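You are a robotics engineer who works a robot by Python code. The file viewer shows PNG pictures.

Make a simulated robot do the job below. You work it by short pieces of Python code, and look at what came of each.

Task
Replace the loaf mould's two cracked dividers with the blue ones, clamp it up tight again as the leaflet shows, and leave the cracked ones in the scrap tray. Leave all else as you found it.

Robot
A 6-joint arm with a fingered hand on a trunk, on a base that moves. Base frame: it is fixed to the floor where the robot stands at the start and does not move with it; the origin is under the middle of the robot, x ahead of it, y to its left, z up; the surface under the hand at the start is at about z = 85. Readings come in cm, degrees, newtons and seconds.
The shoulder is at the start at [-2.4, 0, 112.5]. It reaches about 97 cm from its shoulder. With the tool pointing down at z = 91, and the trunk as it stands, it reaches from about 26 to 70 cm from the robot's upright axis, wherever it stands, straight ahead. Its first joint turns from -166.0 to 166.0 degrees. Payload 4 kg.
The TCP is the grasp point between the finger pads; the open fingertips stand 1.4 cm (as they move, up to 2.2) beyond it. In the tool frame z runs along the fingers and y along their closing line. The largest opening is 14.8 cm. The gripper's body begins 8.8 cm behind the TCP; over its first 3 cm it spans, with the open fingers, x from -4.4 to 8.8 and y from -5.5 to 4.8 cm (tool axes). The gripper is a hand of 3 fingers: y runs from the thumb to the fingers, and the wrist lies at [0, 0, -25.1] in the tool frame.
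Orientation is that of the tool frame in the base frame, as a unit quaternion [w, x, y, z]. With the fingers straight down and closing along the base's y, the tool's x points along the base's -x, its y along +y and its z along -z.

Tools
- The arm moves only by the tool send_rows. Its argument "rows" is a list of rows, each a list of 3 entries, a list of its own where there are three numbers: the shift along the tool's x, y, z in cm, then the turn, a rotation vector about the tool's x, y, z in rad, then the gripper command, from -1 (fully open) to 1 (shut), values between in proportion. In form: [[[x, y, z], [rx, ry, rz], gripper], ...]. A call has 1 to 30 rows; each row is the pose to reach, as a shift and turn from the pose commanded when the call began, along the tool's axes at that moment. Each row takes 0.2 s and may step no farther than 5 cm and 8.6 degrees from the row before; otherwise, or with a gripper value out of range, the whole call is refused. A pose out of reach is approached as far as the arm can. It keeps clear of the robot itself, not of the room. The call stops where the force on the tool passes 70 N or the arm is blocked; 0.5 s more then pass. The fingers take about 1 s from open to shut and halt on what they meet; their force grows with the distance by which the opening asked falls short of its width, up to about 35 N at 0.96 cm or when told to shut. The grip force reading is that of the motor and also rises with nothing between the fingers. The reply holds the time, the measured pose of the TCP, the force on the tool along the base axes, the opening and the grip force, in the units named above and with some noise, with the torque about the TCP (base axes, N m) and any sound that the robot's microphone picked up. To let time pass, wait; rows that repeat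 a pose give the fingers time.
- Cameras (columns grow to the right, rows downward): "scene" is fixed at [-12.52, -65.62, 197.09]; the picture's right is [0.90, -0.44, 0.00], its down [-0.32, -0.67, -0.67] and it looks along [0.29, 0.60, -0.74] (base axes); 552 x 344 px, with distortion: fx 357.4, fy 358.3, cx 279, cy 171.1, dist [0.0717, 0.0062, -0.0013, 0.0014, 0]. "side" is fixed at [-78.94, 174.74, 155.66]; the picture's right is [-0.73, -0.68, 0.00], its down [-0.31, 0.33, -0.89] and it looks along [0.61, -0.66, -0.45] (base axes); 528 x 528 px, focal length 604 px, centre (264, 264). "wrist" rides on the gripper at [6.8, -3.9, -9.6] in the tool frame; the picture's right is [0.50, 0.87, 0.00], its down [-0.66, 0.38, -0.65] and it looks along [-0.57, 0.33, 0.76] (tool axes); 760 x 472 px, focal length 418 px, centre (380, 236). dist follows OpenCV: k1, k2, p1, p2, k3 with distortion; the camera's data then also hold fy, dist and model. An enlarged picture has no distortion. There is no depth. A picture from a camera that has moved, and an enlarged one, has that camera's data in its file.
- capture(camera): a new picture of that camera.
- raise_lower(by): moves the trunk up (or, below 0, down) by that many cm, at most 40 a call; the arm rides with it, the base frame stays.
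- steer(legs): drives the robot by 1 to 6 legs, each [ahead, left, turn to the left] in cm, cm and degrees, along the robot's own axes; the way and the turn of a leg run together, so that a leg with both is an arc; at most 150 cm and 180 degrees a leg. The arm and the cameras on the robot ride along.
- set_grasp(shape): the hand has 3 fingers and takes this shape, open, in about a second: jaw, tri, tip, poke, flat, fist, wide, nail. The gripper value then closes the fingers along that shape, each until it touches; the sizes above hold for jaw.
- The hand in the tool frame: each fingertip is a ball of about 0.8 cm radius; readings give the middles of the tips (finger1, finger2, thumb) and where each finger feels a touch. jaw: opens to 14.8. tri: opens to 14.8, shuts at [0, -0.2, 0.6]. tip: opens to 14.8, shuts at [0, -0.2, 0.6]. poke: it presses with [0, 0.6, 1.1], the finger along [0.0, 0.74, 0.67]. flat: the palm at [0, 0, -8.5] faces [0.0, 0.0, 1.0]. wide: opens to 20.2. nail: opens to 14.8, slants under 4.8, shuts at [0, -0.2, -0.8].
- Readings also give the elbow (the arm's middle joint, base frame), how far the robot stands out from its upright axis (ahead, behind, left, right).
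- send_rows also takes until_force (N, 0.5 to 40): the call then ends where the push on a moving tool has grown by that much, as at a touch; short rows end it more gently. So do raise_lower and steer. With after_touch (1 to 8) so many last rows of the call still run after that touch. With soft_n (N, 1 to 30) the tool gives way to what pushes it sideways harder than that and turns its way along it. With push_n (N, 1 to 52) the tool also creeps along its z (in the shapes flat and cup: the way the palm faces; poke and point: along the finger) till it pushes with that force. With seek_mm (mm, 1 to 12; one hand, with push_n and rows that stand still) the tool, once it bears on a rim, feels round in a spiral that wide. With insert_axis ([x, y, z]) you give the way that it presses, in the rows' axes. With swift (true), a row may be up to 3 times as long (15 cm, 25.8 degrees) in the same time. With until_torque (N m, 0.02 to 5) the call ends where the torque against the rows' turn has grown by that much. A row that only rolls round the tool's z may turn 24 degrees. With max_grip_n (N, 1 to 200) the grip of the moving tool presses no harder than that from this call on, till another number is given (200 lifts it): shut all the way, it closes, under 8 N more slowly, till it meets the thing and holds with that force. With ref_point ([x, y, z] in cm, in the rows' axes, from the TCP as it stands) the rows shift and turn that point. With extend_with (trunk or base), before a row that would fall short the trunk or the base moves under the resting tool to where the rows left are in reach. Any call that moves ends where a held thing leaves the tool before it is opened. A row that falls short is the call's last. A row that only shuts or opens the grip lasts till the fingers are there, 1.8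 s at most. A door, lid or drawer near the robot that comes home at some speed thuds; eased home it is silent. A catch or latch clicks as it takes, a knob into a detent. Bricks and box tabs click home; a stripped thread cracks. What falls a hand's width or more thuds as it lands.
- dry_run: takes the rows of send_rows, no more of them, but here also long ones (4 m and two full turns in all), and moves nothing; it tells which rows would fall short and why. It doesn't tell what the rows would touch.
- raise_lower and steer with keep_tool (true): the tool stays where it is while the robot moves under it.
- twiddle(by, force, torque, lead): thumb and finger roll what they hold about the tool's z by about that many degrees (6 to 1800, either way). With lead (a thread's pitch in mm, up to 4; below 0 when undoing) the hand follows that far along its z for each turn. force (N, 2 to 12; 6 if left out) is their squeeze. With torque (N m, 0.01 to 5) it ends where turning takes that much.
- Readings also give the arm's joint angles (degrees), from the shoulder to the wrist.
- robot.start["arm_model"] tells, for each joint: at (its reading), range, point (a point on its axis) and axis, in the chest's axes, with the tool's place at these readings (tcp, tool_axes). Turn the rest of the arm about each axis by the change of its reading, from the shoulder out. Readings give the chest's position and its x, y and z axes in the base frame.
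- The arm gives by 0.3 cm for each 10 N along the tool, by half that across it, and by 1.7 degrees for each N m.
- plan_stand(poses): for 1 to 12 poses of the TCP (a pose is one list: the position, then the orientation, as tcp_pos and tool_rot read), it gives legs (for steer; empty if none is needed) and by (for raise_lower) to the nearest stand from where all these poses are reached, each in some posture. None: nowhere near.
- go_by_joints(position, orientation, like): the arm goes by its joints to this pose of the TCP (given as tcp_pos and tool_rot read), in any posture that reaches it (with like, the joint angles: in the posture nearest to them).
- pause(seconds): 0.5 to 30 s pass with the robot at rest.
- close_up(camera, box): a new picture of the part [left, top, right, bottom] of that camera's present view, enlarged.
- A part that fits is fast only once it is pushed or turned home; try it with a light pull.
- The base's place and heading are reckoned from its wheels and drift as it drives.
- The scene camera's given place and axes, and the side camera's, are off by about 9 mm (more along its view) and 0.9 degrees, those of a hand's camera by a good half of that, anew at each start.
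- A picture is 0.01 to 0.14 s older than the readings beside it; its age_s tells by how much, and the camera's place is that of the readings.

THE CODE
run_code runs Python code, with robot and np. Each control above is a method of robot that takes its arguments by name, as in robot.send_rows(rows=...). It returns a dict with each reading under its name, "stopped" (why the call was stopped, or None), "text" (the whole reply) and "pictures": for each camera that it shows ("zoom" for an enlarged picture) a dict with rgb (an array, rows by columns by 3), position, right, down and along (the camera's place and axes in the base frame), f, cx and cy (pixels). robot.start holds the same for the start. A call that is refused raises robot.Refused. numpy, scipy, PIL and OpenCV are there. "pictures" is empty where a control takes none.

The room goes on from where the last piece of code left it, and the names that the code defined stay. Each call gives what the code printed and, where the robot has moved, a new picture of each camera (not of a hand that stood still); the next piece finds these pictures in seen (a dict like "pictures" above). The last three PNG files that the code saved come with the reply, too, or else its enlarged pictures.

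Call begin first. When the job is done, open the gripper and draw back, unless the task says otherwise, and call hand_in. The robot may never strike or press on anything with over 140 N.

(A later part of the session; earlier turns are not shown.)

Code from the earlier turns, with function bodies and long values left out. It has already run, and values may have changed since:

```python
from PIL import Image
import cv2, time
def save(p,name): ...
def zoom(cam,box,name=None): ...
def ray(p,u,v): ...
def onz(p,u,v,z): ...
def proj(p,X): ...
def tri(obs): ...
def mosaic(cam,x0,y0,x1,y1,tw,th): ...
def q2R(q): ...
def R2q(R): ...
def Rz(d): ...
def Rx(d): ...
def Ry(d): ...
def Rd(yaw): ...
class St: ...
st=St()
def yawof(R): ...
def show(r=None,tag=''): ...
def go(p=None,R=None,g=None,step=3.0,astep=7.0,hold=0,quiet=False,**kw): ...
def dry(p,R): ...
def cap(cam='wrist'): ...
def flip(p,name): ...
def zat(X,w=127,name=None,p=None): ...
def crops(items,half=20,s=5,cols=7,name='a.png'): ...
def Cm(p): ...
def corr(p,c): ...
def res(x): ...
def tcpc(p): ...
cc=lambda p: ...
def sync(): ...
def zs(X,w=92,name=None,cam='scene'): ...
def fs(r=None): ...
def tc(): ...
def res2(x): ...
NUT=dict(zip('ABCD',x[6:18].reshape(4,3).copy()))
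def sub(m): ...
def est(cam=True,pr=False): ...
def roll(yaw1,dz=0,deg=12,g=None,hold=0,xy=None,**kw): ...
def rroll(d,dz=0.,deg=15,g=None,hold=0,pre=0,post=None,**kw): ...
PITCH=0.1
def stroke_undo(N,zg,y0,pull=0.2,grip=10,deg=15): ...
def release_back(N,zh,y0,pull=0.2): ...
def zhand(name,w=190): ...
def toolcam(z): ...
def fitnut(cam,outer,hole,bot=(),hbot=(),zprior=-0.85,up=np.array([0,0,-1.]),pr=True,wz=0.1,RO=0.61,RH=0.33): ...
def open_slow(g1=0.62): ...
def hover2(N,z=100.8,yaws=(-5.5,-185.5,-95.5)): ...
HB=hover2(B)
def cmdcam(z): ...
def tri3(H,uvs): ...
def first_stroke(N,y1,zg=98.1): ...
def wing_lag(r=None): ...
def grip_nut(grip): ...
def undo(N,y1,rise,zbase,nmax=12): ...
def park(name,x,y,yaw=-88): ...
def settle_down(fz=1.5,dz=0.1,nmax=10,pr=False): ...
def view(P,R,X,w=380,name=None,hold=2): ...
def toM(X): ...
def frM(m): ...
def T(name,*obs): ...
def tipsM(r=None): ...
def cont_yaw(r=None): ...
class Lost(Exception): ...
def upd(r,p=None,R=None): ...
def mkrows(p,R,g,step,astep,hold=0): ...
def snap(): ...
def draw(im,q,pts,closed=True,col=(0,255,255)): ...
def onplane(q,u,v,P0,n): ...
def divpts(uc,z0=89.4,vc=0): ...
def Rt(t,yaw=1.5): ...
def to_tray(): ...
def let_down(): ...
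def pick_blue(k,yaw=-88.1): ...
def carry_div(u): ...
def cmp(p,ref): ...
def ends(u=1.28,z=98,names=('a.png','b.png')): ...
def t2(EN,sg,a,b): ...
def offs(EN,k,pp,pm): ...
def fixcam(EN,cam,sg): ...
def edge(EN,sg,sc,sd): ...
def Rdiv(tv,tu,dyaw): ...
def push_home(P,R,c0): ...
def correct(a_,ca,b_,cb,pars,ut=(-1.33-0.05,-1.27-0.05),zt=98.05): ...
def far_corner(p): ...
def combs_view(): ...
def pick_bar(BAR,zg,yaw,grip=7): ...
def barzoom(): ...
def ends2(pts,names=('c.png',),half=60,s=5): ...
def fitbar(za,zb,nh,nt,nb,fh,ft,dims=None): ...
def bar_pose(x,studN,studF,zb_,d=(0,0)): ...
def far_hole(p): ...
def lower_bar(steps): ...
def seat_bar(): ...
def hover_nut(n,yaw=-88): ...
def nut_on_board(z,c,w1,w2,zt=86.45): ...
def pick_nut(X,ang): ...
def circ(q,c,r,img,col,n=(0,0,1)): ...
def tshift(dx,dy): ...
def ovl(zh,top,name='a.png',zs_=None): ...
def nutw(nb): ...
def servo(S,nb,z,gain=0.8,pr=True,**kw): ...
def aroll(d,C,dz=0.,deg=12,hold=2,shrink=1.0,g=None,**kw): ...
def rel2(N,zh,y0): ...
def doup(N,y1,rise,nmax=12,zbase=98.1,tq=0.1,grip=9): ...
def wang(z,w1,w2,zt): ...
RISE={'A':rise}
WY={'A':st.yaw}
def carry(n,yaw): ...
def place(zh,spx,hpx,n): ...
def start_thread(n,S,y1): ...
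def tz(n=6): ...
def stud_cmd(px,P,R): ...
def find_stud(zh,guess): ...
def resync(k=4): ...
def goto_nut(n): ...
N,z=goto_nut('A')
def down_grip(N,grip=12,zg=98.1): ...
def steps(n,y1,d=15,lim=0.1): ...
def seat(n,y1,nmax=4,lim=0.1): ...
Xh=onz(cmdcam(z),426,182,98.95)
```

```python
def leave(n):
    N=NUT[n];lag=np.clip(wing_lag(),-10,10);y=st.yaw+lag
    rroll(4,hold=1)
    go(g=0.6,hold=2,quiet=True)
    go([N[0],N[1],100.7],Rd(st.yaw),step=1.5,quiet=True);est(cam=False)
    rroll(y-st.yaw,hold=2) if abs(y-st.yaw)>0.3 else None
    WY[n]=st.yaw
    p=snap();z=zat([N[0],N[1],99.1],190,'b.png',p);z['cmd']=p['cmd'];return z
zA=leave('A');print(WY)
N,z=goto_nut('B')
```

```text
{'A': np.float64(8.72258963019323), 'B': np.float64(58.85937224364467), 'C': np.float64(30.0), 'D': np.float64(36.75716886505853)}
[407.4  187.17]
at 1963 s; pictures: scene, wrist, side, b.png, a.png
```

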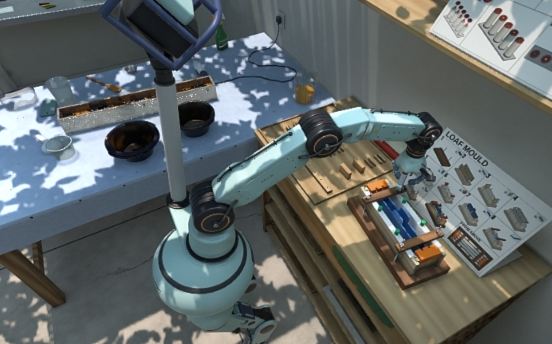

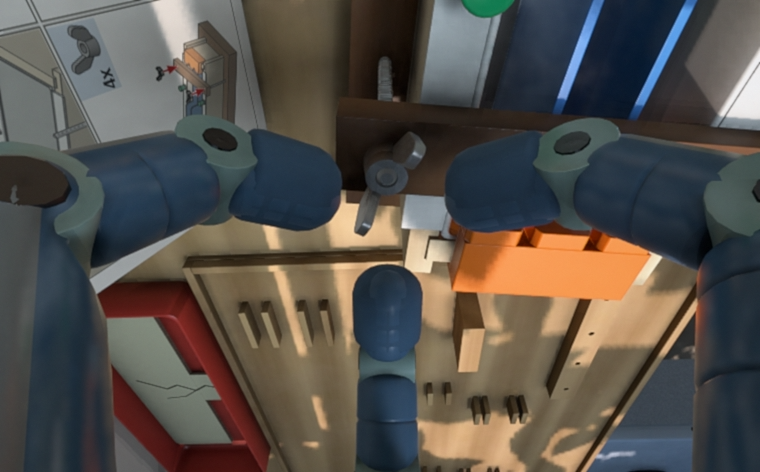

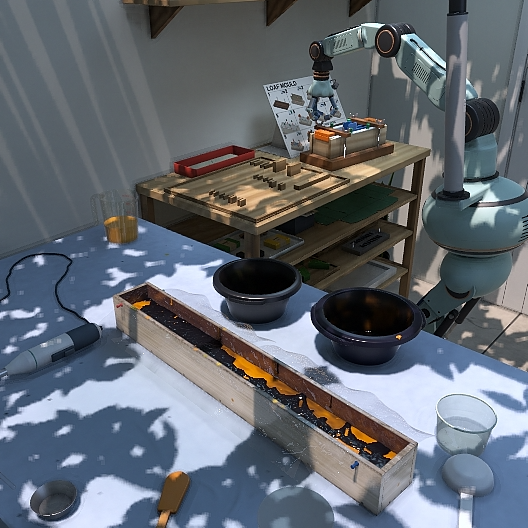

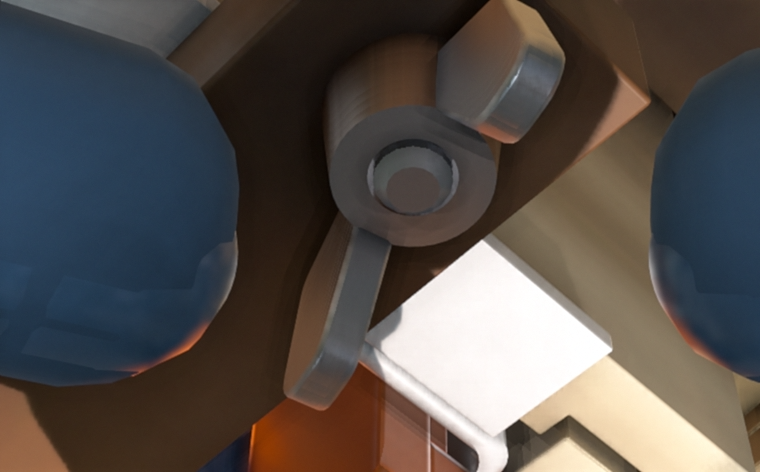

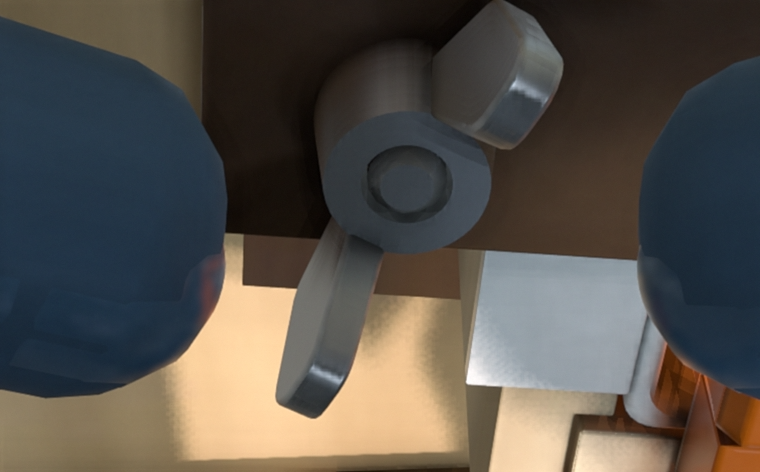

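```python
ok=seat('B',-122,nmax=4)
zh=zhand('a.png')
```

```text
[(44, 0.05, 0.3), (29, 0.06, 3.6), (14, 0.03, 2.4), (-1, -0.02, 2.4), (-16, 0.02, 0.6), (-31, 0.048, 0.6), (-46, 0.0, 0.6), (-61, 0.03, 0.6), (-76, 0.04, 0.6), (-91, 0.02, 0.6), (-106, 0.01, 0.9), (-121, 0.04, 1.4), (-122, 0.04, 1.4)]
rise 0.07315510286876827
   w 1.02 ff 12.1 tips [[1.12, 0.65, -0.9], [-0.91, 0.7, -0.76], [-0.09, -1.25, -0.82]] touch [[0.88, -0.08, -0.53], [-0.58, 0.26, -0.52], [-0.01, -0.81, -0.31]] F [0.1, -3.1, 0.0] T [0.0, 0.05, 0.04] 
[(44, 0.04, 6.1), (29, 0.03, 6.1), (14, 0.04, 6.1), (-1, 0.06, 6.1), (-16, 0.04, 1.5), (-31, 0.02, 1.5), (-46, 0.07, 1.5), (-61, 0.04, 1.5), (-76, 0.03, 1.5), (-91, 0.06, 2.1), (-106, 0.05, 2.1), (-121, 0.055, 2.1), (-122, 0.05, 2.1)]
rise 0.022919946065371153
   w 1.09 ff 11.8 tips [[0.98, 0.6, -0.84], [-1.21, 0.68, -0.97], [0.0, -1.31, -0.93]] touch [[0.71, 0.18, -0.42], [-1.19, 0.16, -0.91], [-0.12, -0.85, -0.4]] F [1.7, -1.4, 0.5] T [-0.01, 0.06, 0.05] 
[(44, 0.04, 3.6), (29, 0.08, 2.7), (14, 0.07, 5.6), (-1, 0.098, 5.6), (-16, 0.12, 8.9)]
torque up; rise 0.0020866127320378226 yaw -15.744760232311904
   w 1.25 ff 11.9 tips [[1.1, 0.43, -0.93], [-1.19, 0.79, -0.82], [-0.06, -1.43, -0.9]] touch [[0.62, 0.16, -0.45], [-1.32, 0.18, -0.9], [-0.03, -0.78, -0.39]] F [1.46, 0.5, 2.81] T [-0.09, -0.02, 0.11]
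at 2012 s; pictures: scene, wrist, side, a.png
```

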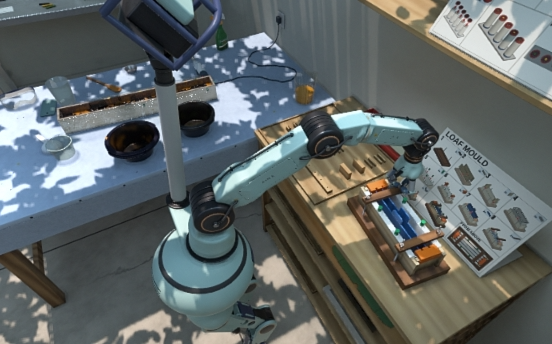

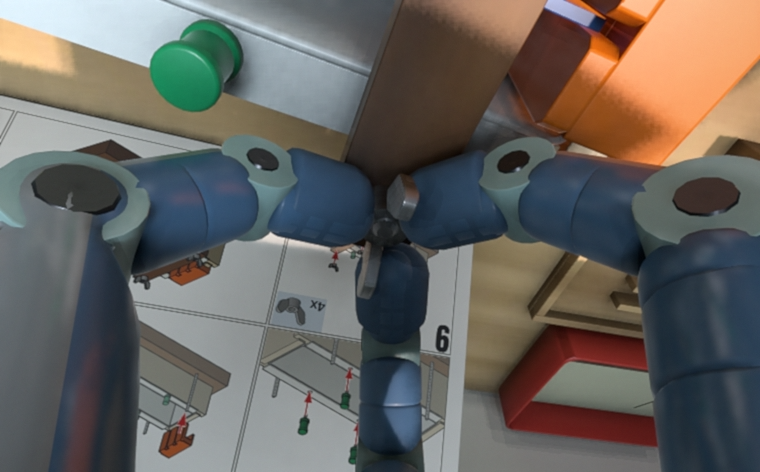

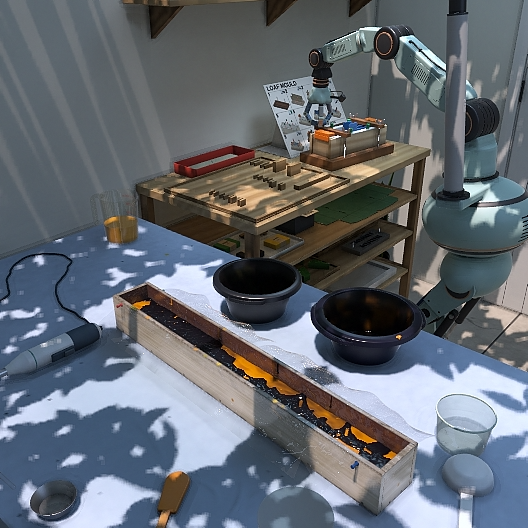

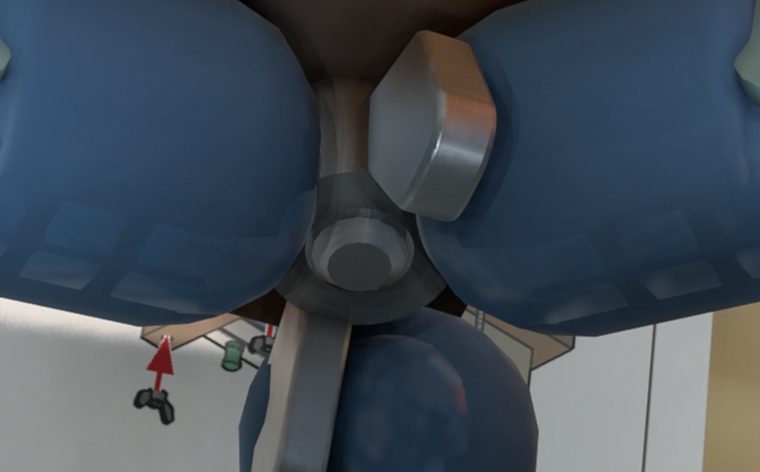

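```python
log=[]
for i in range(9):
    r=rroll(5,hold=1);RISE['B']+=PITCH*5/360;log.append((round(st.yaw),tz(5)[0],round(wing_lag(),1)))
print(log)
log=[]
for i in range(9):
    r=rroll(-5,hold=1);RISE['B']-=PITCH*5/360;log.append((round(st.yaw),tz(5)[0],round(wing_lag(),1)))
print(log)
zh=zhand('a.png')
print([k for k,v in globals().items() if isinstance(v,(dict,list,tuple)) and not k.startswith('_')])
```

```text
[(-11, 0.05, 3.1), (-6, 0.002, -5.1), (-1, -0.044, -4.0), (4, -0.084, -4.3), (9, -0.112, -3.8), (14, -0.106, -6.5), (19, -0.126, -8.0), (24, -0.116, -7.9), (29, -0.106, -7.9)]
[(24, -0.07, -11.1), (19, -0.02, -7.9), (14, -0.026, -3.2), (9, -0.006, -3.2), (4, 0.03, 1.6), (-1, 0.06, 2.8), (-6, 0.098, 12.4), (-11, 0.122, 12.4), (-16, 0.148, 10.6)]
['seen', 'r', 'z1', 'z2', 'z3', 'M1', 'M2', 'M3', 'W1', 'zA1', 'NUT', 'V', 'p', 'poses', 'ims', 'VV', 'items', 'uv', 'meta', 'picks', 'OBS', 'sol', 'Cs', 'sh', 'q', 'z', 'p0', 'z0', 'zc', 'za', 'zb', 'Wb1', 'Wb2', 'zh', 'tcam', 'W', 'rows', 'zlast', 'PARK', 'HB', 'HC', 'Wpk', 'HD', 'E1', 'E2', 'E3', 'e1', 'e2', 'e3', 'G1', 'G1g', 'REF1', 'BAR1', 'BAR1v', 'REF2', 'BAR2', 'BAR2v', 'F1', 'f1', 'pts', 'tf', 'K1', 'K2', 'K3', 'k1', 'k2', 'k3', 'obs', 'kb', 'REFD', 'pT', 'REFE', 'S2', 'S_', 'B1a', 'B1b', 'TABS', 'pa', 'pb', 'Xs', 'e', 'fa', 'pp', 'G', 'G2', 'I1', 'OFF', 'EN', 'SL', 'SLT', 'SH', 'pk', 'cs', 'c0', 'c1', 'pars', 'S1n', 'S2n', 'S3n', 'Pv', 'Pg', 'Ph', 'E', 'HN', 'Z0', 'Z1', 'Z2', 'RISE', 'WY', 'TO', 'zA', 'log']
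at 2051 s; pictures: scene, wrist, side, a.png
```

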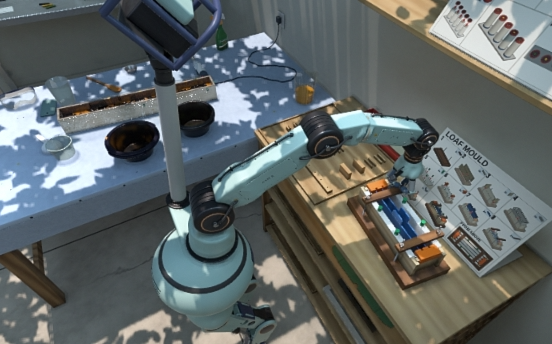

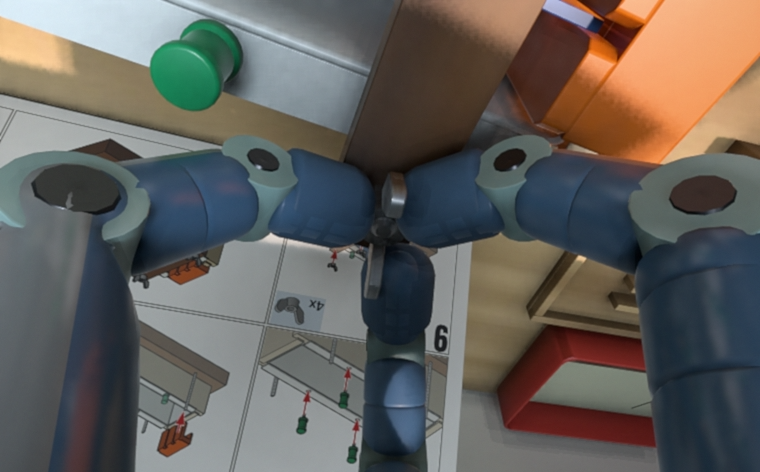

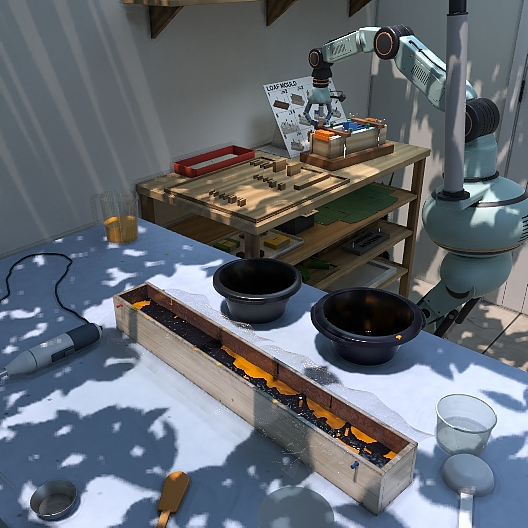

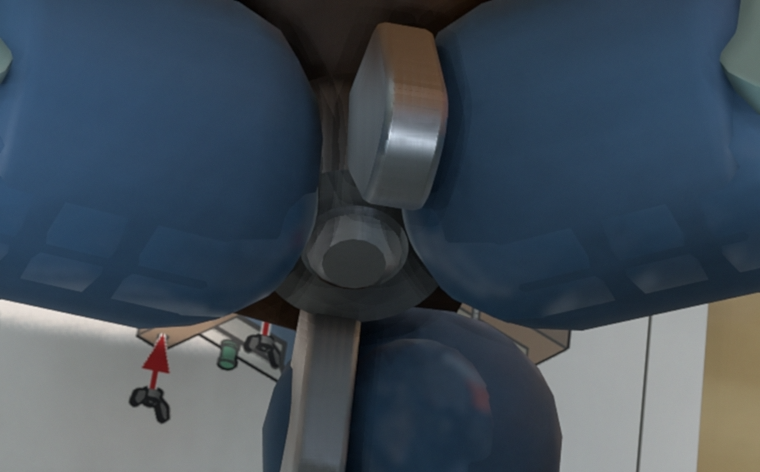

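```python
N=NUT['B']
rroll(15,hold=1)
go(g=0.6,hold=2,quiet=True)
go([N[0],N[1],100.8],Rd(st.yaw),step=1.5,quiet=True);est(cam=False)
rroll(-5.5-st.yaw,hold=2)
p=snap();zB=zat([N[0],N[1],98.85],190,None,p)
print([h['cmd'][0] for h in HB])
Image.fromarray(np.hstack([HB[0]['rgb'][:,200:620],HB[2]['rgb'][:,200:620],zB['rgb'][:,200:620]])).save('a.png')
```

```text
[array([ 62.93, -10.74, 100.8 ]), array([ 62.93, -10.73, 100.81]), array([ 62.94, -10.74, 100.81])]
at 2056 s; pictures: scene, wrist, side, a.png
```

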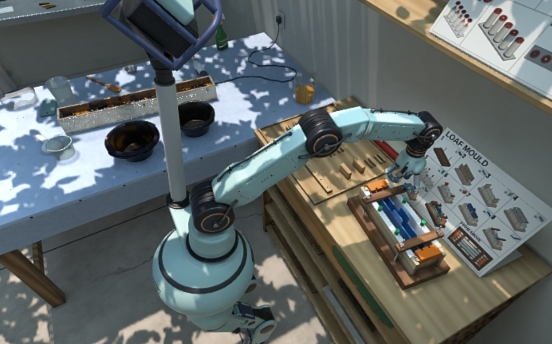

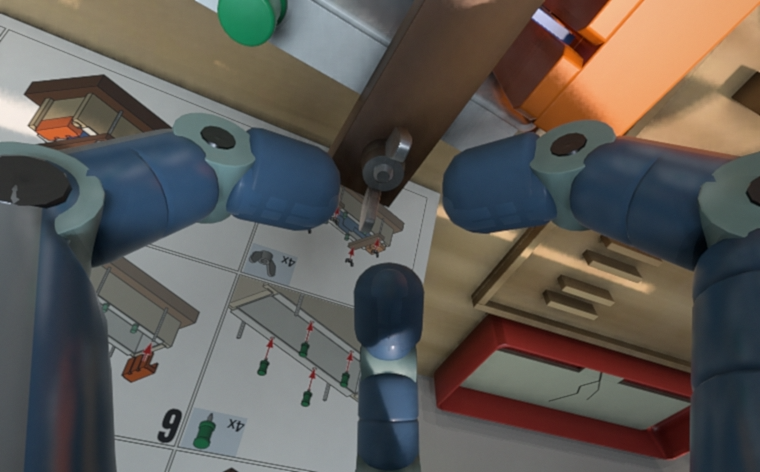

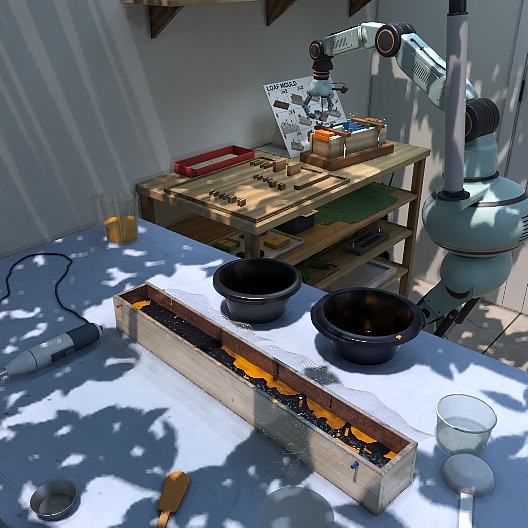

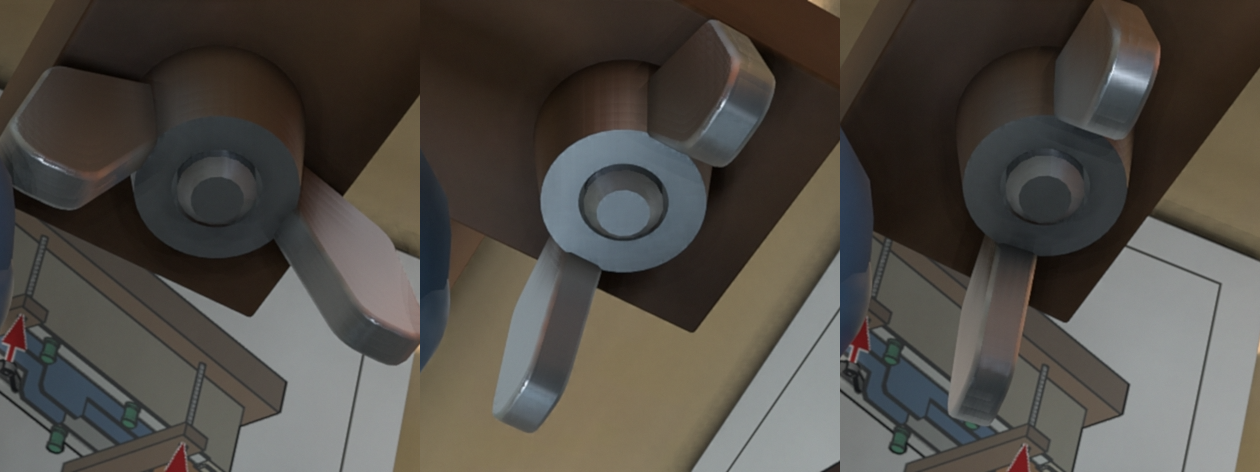

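```python
def hubcrop(z,c,h=60,s=5):
    im=z['rgb'][c[1]-h:c[1]+h,c[0]-h:c[0]+h].astype(np.float32);lo,hi=np.percentile(im,1),np.percentile(im,99.5)
    im=np.clip((im-lo)/(hi-lo),0,1)*255
    return cv2.resize(im.astype(np.uint8),None,fx=s,fy=s,interpolation=cv2.INTER_CUBIC)
Image.fromarray(np.hstack([hubcrop(HB[0],(417,189)),hubcrop(zB,(405,187))])).save('a.png')
print(wang(zB,(490,90),(342,400),98.84))
```

```text
-176.4194957105989
at 2056 s; pictures: a.png
```

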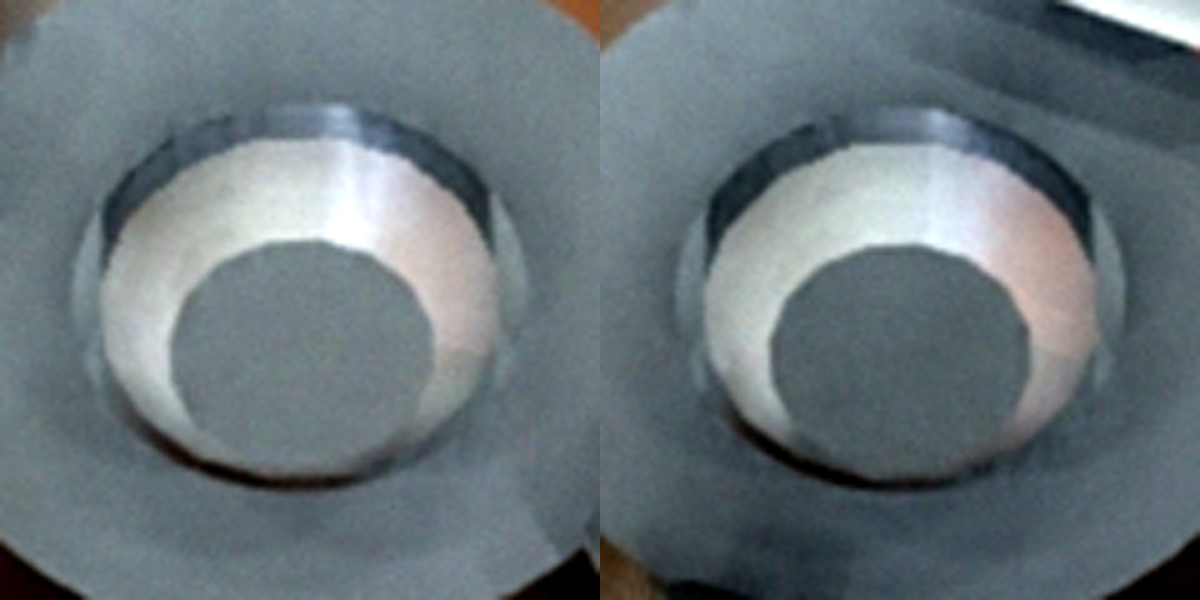

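```python
def snug(n,lim=0.17,maxturn=70,grip=20):
    N=NUT[n];down_grip(N,grip=grip,zg=98.15);y0=st.yaw;log=[]
    while st.yaw>y0-maxturn:
        r=rroll(-6,deg=6,hold=1);T=tz(4)[0];log.append((round(st.yaw),T,round(wing_lag(),1)))
        if 'sound' in r['text'] or 'crack' in r['text'] or r['stopped']: print(r['text']);break
        if T>lim: break
    print(log);fs();zh=zhand('b.png')
    y=st.yaw
    for i in range(5):
        r=rroll(5,hold=1)
        if tz(2)[0]<0.04: break
    go(g=0.6,hold=2,quiet=True)
    go([N[0],N[1],100.8],Rd(st.yaw),step=1.5,hold=2,quiet=True)
    p=snap();z=zat([N[0],N[1],98.85],190,'a.png',p);z['cmd']=p['cmd'];WY[n]=st.yaw;print('hand yaw',st.yaw);return z
rroll(3-st.yaw,hold=1)
zB2=snug('B')
```

```text
[(-3, 0.115, 3.8), (-9, 0.143, 3.8), (-15, 0.147, 6.6), (-21, 0.14, 2.3), (-27, 0.165, 1.9), (-33, 0.182, 1.9)]
   w 0.73 ff 20.2 tips [[0.98, 0.53, -0.86], [-0.79, 0.59, -0.63], [-0.06, -1.37, -0.74]] touch [[0.68, 0.25, -0.14], [-0.62, 0.04, -0.2], [-0.07, -0.89, -0.2]] F [6.37, 3.14, 0.03] T [-0.03, 0.0, 0.18] 
hand yaw -23.0
at 2076 s; pictures: scene, wrist, side, b.png, a.png
```

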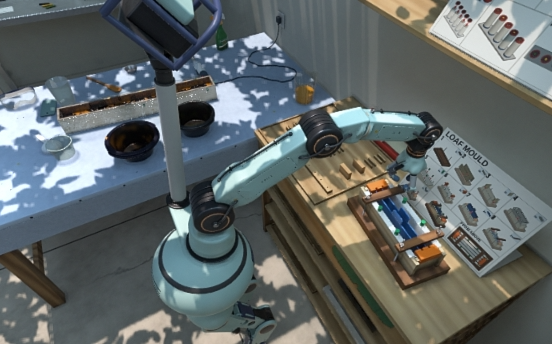

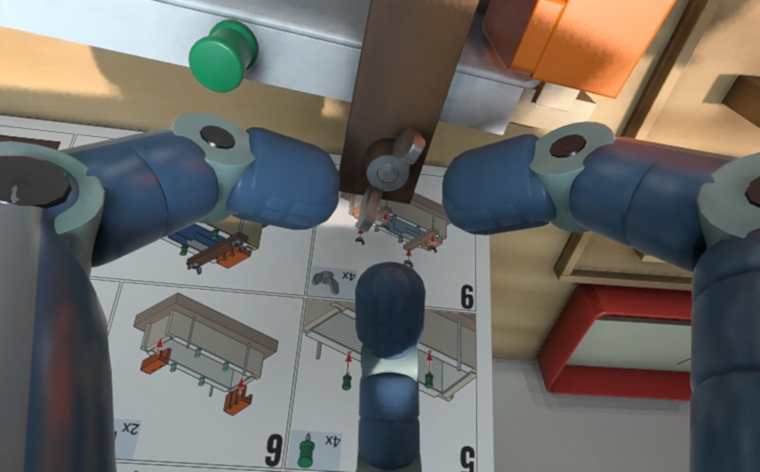

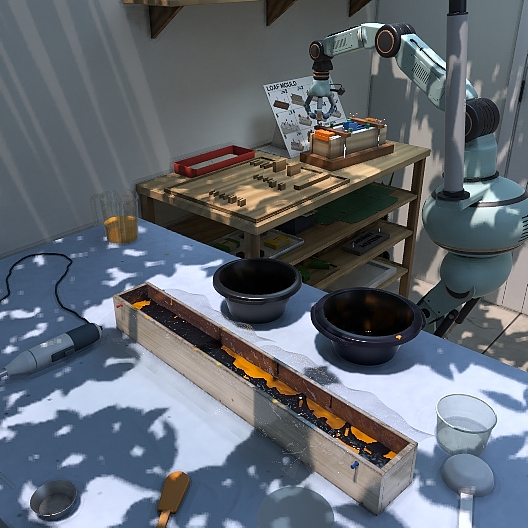

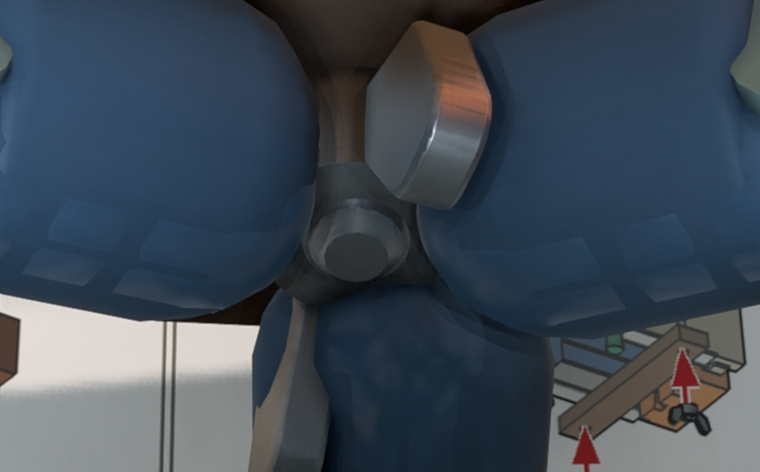

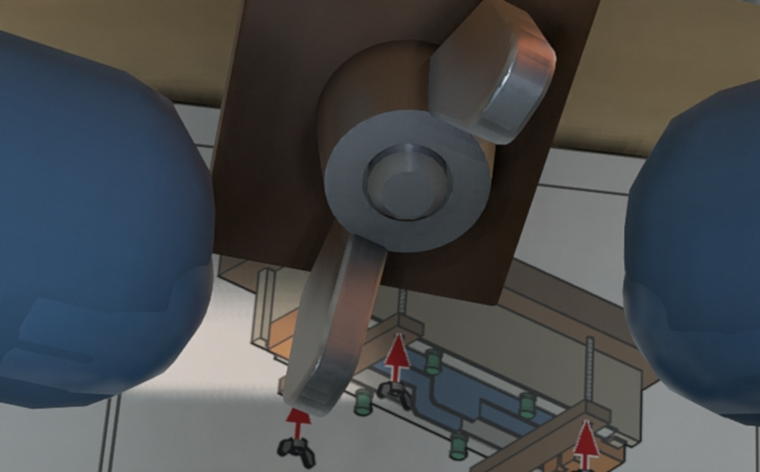

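```python
N,z=goto_nut('A')
zA2=snug('A')
```

```text
[401.96 176.42]
[(3, 0.1, 1.0), (-3, 0.13, 2.4), (-9, 0.217, 9.7)]
   w 0.7 ff 19.9 tips [[1.15, 0.49, -0.9], [-0.66, 0.8, -0.65], [-0.06, -1.23, -0.86]] touch [[0.69, 0.2, -0.26], [-0.64, 0.35, -0.41], [-0.11, -0.84, -0.18]] F [5.05, 1.11, 1.99] T [-0.08, 0.02, 0.21] 
hand yaw 5.72258963019323
at 2096 s; pictures: scene, wrist, side, b.png, a.png
```

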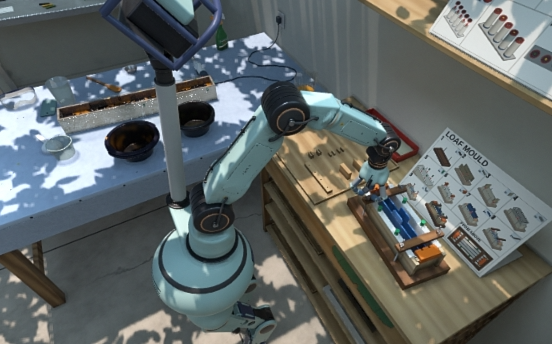

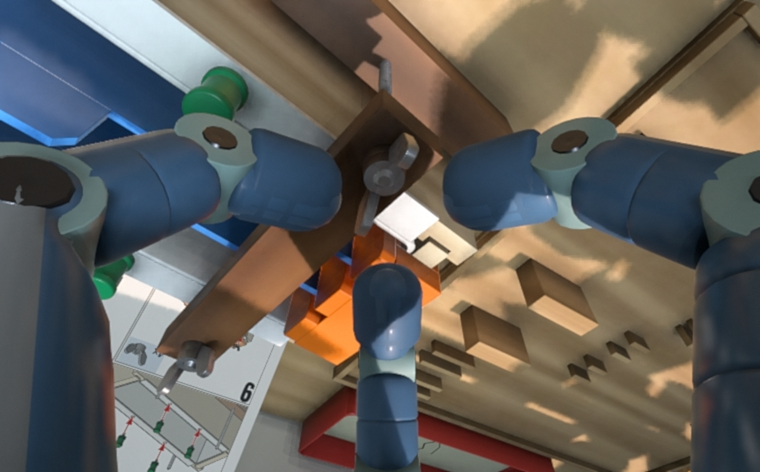

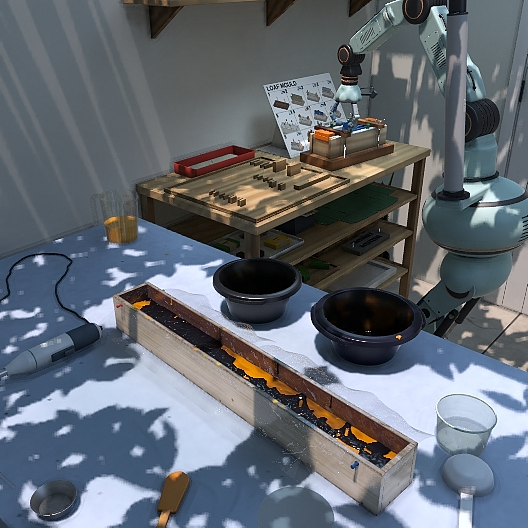

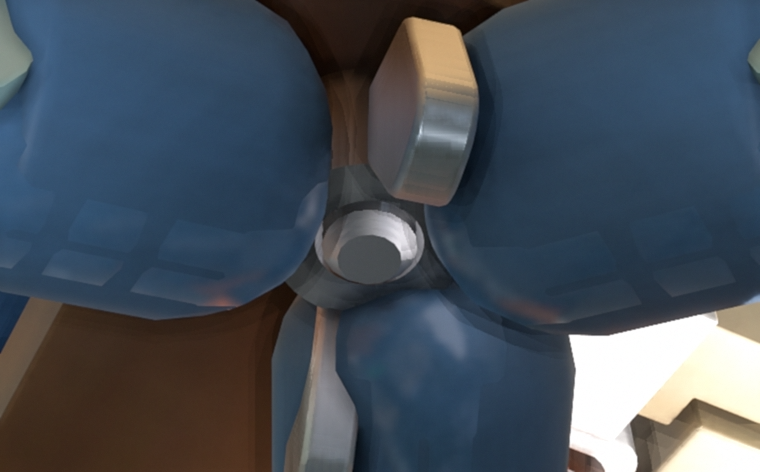

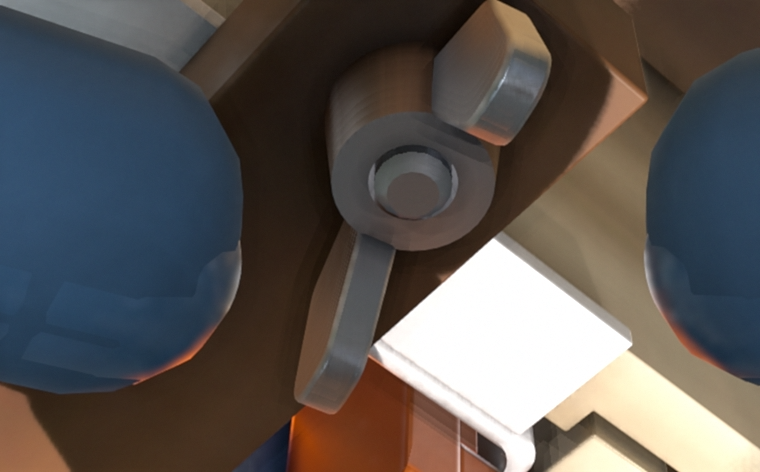

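```python
Image.fromarray(np.hstack([hubcrop(HB[0],(417,189),s=4),hubcrop(zA2,(413,183),s=4),hubcrop(zB2,(408,183),s=4)])).save('c.png')
N,z=goto_nut('C')
```

```text
[423.06 173.36]
at 2101 s; pictures: scene, wrist, side, c.png, a.png
```

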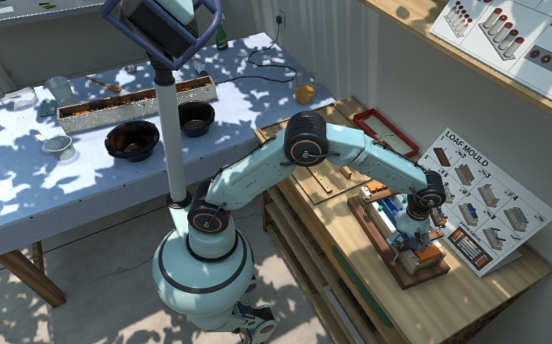

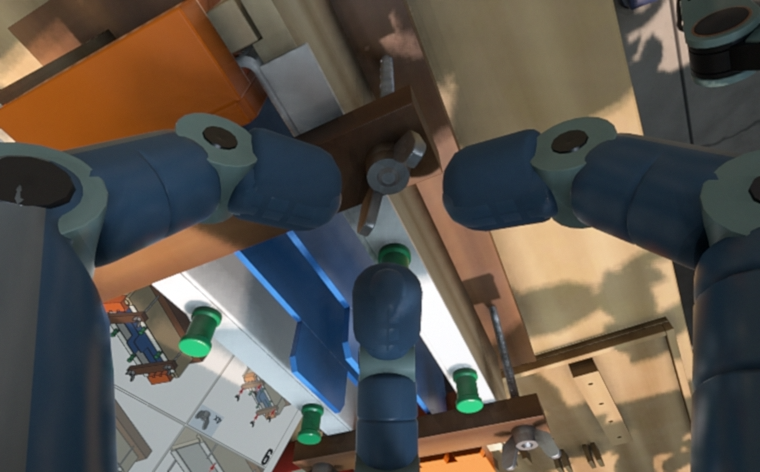

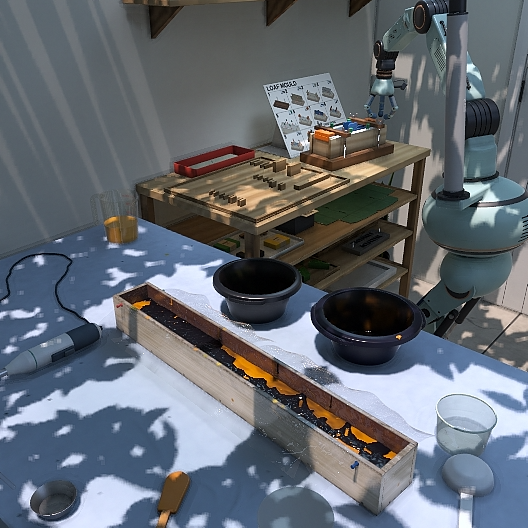

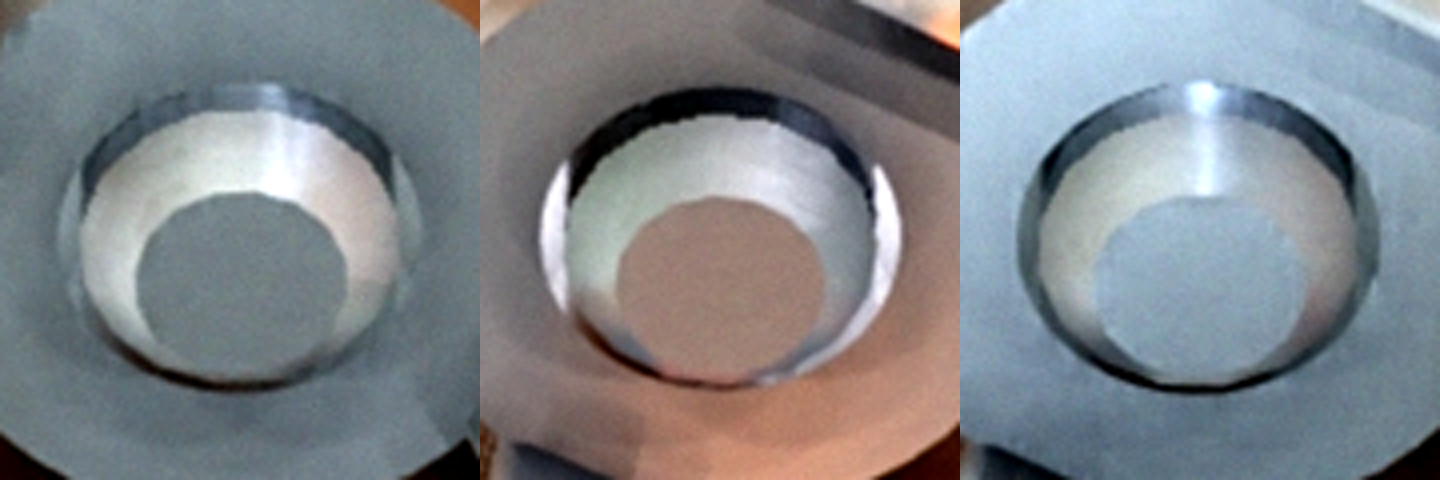

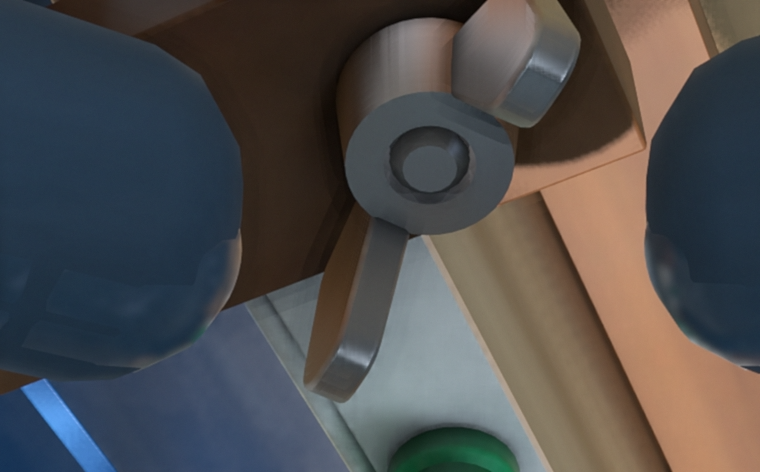

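```python
ok=seat('C',-150,nmax=4)
zh=zhand('a.png')
if ok: zC=leave('C');print(WY)
```

```text
[(15, 0.03, 4.3), (0, 0.03, 2.2), (-15, 0.01, 2.2), (-30, 0.01, 2.2), (-45, 0.03, 2.2), (-60, 0.0, 2.2), (-75, 0.03, 2.9), (-90, 0.0, -0.0), (-105, 0.03, -0.8), (-120, 0.02, 9.4), (-135, 0.03, 5.7), (-150, 0.01, 8.5)]
rise 0.07465197771548451
   w 0.99 ff 9.2 tips [[0.93, 0.5, -0.84], [-1.28, 0.83, -0.94], [0.01, -1.3, -0.81]] touch [[0.69, 0.07, -0.85], [-1.31, 0.27, -0.97], [-0.28, -0.8, -0.16]] F [0.2, -0.2, -0.3] T [0.02, 0.02, 0.01] 
[(20, 0.01, 5.8), (5, 0.03, 0.9), (-10, 0.02, 2.8), (-25, 0.05, 6.2), (-40, 0.04, 6.2), (-55, 0.02, 1.6), (-70, 0.02, 2.8), (-85, 0.062, 0.7), (-100, 0.06, 3.6), (-115, 0.05, 3.7), (-130, 0.03, 3.7), (-145, 0.03, 3.0), (-150, 0.05, 3.0)]
rise 0.02331864438215119
   w 1.28 ff 12.1 tips [[1.23, 0.72, -1.01], [-1.24, 0.85, -1.0], [0.03, -1.22, -0.91]] touch [[1.0, 0.08, -0.72], [-1.31, 0.27, -1.0], [0.02, -0.68, -0.34]] F [0.3, 0.9, 3.0] T [0.1, 0.09, 0.05] 
[(17, 0.04, 6.1), (2, 0.05, 9.7), (-13, 0.08, 4.7), (-28, 0.09, 4.7), (-43, 0.088, 0.6), (-58, 0.12, 0.3)]
torque up; rise -0.0016813556178488084 yaw -58.19232749749
   w 0.99 ff 12.3 tips [[1.22, 0.69, -0.97], [-0.83, 0.7, -0.7], [-0.03, -1.32, -0.93]] touch [[0.62, 0.29, -0.52], [-0.74, 0.19, -0.55], [-0.09, -0.76, -0.41]] F [4.23, 0.83, 0.19] T [-0.03, 0.05, 0.11] 
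{'A': np.float64(5.72258963019323), 'B': np.float64(-23.0), 'C': np.float64(-57.91283810694525), 'D': np.float64(36.75716886505853)}
at 2158 s; pictures: scene, wrist, side, a.png, b.png
```

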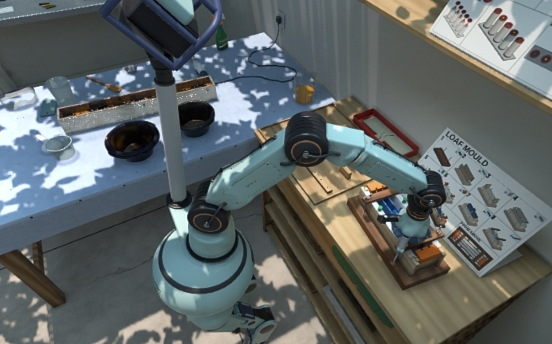

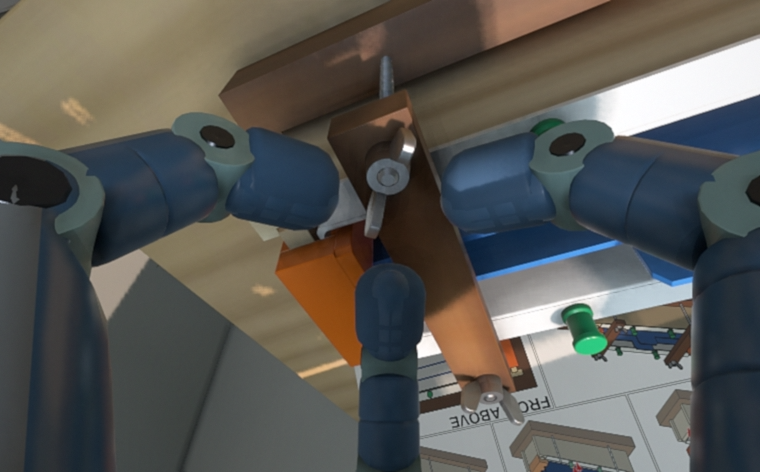

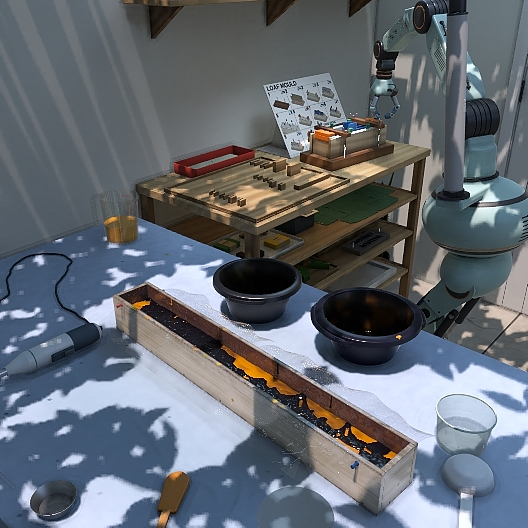

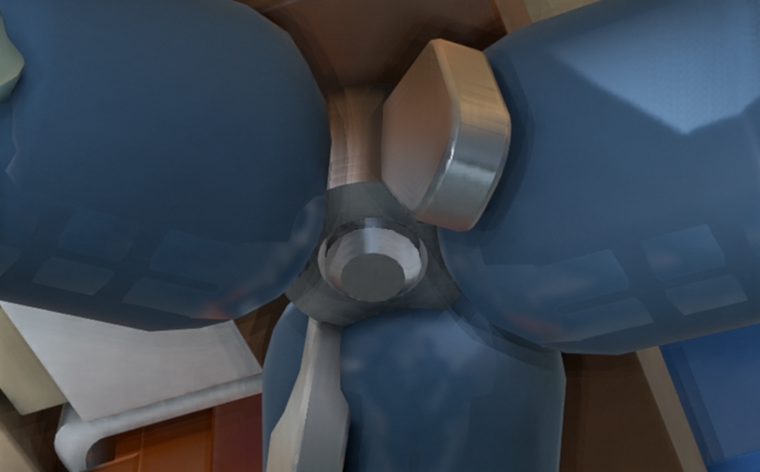

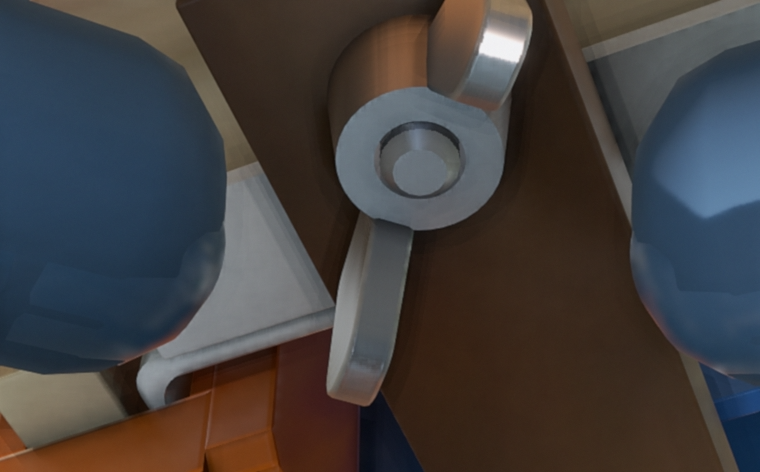

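```python
WY['C']=-46.
N,z=goto_nut('D')
ok=seat('D',-144,nmax=4)
if ok: zD=leave('D');print(WY)
```

```text
[412.2  171.71]
[(22, 0.06, 0.9), (7, 0.05, 0.9), (-8, 0.07, -0.6), (-23, 0.05, -0.6), (-38, 0.06, -2.7), (-53, 0.04, -3.3), (-68, 0.05, -3.3), (-83, 0.07, -3.3), (-98, 0.02, -2.1), (-113, 0.04, -2.1), (-128, 0.02, -2.1), (-143, 0.05, -1.3), (-144, 0.05, 1.0)]
rise 0.07737085466039466
   w 0.99 ff 12.2 tips [[0.98, 0.69, -0.93], [-0.78, 0.72, -0.73], [0.03, -1.31, -0.95]] touch [[0.52, 0.29, -0.51], [-0.54, 0.3, -0.42], [0.08, -0.76, -0.55]] F [1.7, -3.9, 0.1] T [0.0, 0.02, 0.05] 
[(22, 0.05, 5.8), (7, 0.04, 3.9), (-8, 0.03, 3.9), (-23, 0.04, 3.5), (-38, 0.02, 3.5), (-53, 0.02, 5.4), (-68, 0.06, 4.9), (-83, 0.01, 4.9), (-98, 0.03, 4.9), (-113, 0.03, 1.2), (-128, 0.04, 1.2), (-143, 0.03, 1.2), (-144, 0.06, 1.7)]
rise 0.027208098321101076
   w 0.92 ff 11.8 tips [[0.99, 0.63, -0.93], [-0.98, 0.69, -0.76], [0.0, -1.29, -0.9]] touch [[0.5, 0.28, -0.43], [-0.78, 0.14, -0.5], [-0.17, -0.78, -0.36]] F [6.9, -1.3, 0.0] T [0.02, -0.01, 0.06] 
[(22, 0.05, 1.1), (7, 0.05, 3.4), (-8, 0.06, 3.4), (-23, 0.092, 8.6), (-38, 0.1, 8.6), (-53, 0.138, 10.1)]
torque up; rise 0.00220809832110108 yaw -52.95329409504666
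   w 1.11 ff 12.0 tips [[0.99, 0.54, -0.88], [-1.26, 0.94, -0.9], [0.01, -1.28, -0.92]] touch [[0.54, 0.1, -0.33], [-1.41, 0.36, -0.97], [-0.16, -0.83, -0.32]] F [3.34, 1.7, -0.02] T [-0.1, 0.02, 0.11] 
{'A': np.float64(5.72258963019323), 'B': np.float64(-23.0), 'C': -46.0, 'D': np.float64(-42.95329409504666)}
at 2216 s; pictures: scene, wrist, side, a.png, b.png
```

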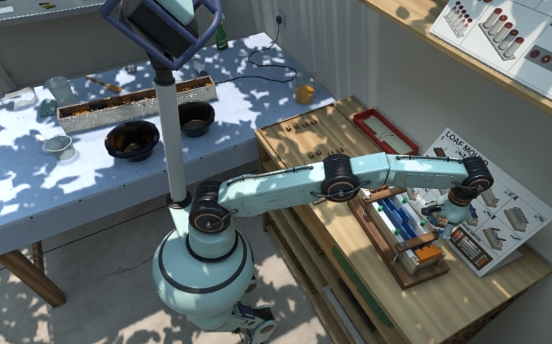

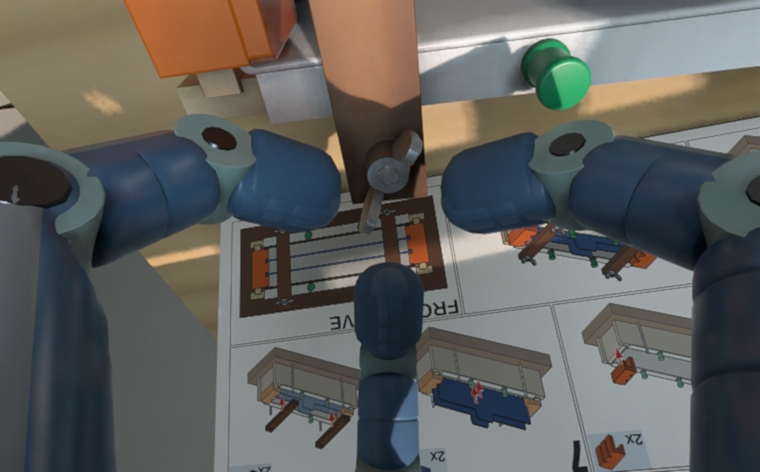

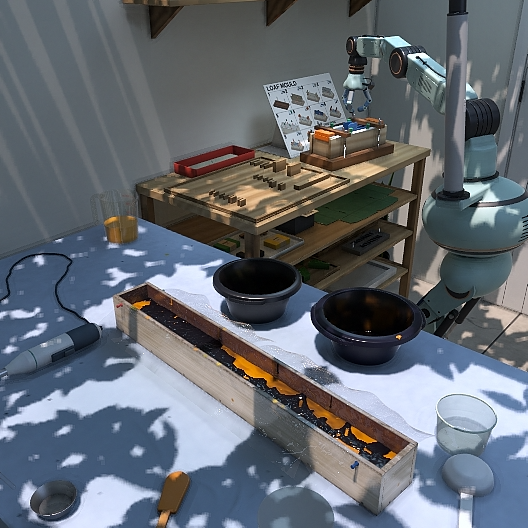

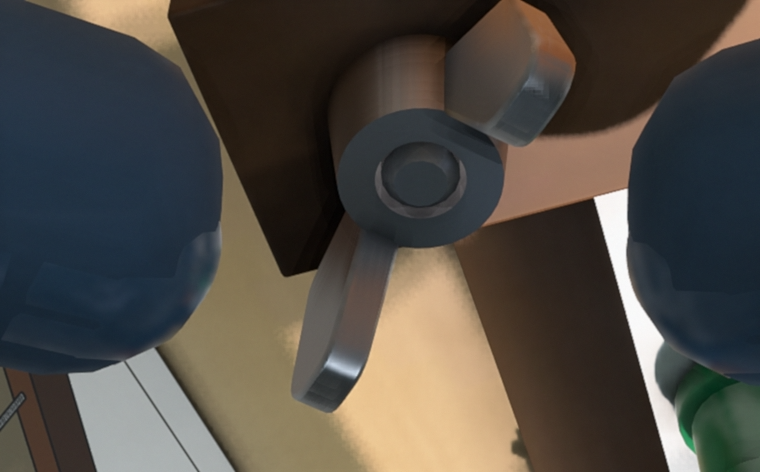

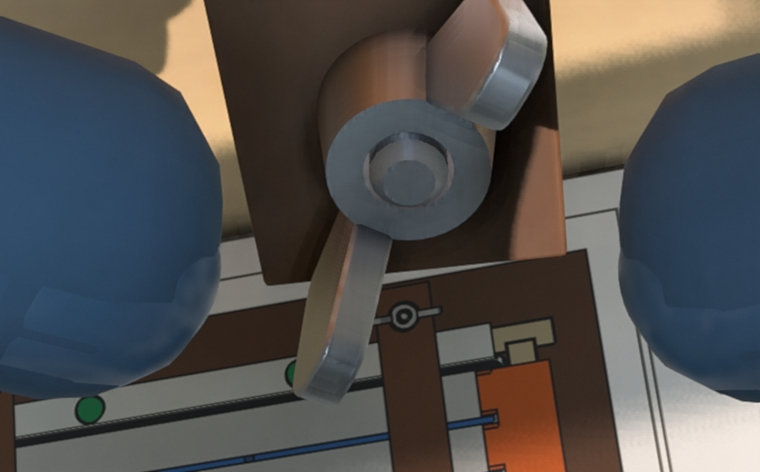

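```python
rroll(4,hold=1)
zD2=snug('D')
N,z=goto_nut('C')
zC2=snug('C')
Image.fromarray(np.hstack([zD2['rgb'][:,200:620],zC2['rgb'][:,200:620]])).save('c.png')
```

```text
[(-45, 0.022, 8.4), (-51, 0.125, 9.9), (-57, 0.145, 9.9), (-63, 0.165, 12.8), (-69, 0.182, 12.8)]
   w 1.12 ff 19.9 tips [[1.08, 0.49, -0.95], [-1.08, 0.98, -0.94], [0.09, -1.11, -0.86]] touch [[0.77, -0.03, -0.43], [-1.13, 0.38, -0.82], [-0.27, -0.65, -0.3]] F [3.4, -1.64, -0.32] T [-0.14, 0.09, 0.22] 
hand yaw -58.95329409504666
[390.43 169.22]
[(-52, 0.077, 2.2), (-58, 0.128, 4.7), (-64, 0.177, 5.6)]
   w 1.01 ff 20.0 tips [[1.06, 0.49, -0.92], [-0.89, 0.68, -0.93], [0.05, -1.29, -0.93]] touch [[0.58, 0.22, -0.28], [-0.93, 0.19, -0.59], [-0.06, -0.83, -0.28]] F [3.19, 1.56, -1.89] T [-0.07, 0.1, 0.19] 
hand yaw -49.0
at 2255 s; pictures: scene, wrist, side, b.png, a.png, c.png
```

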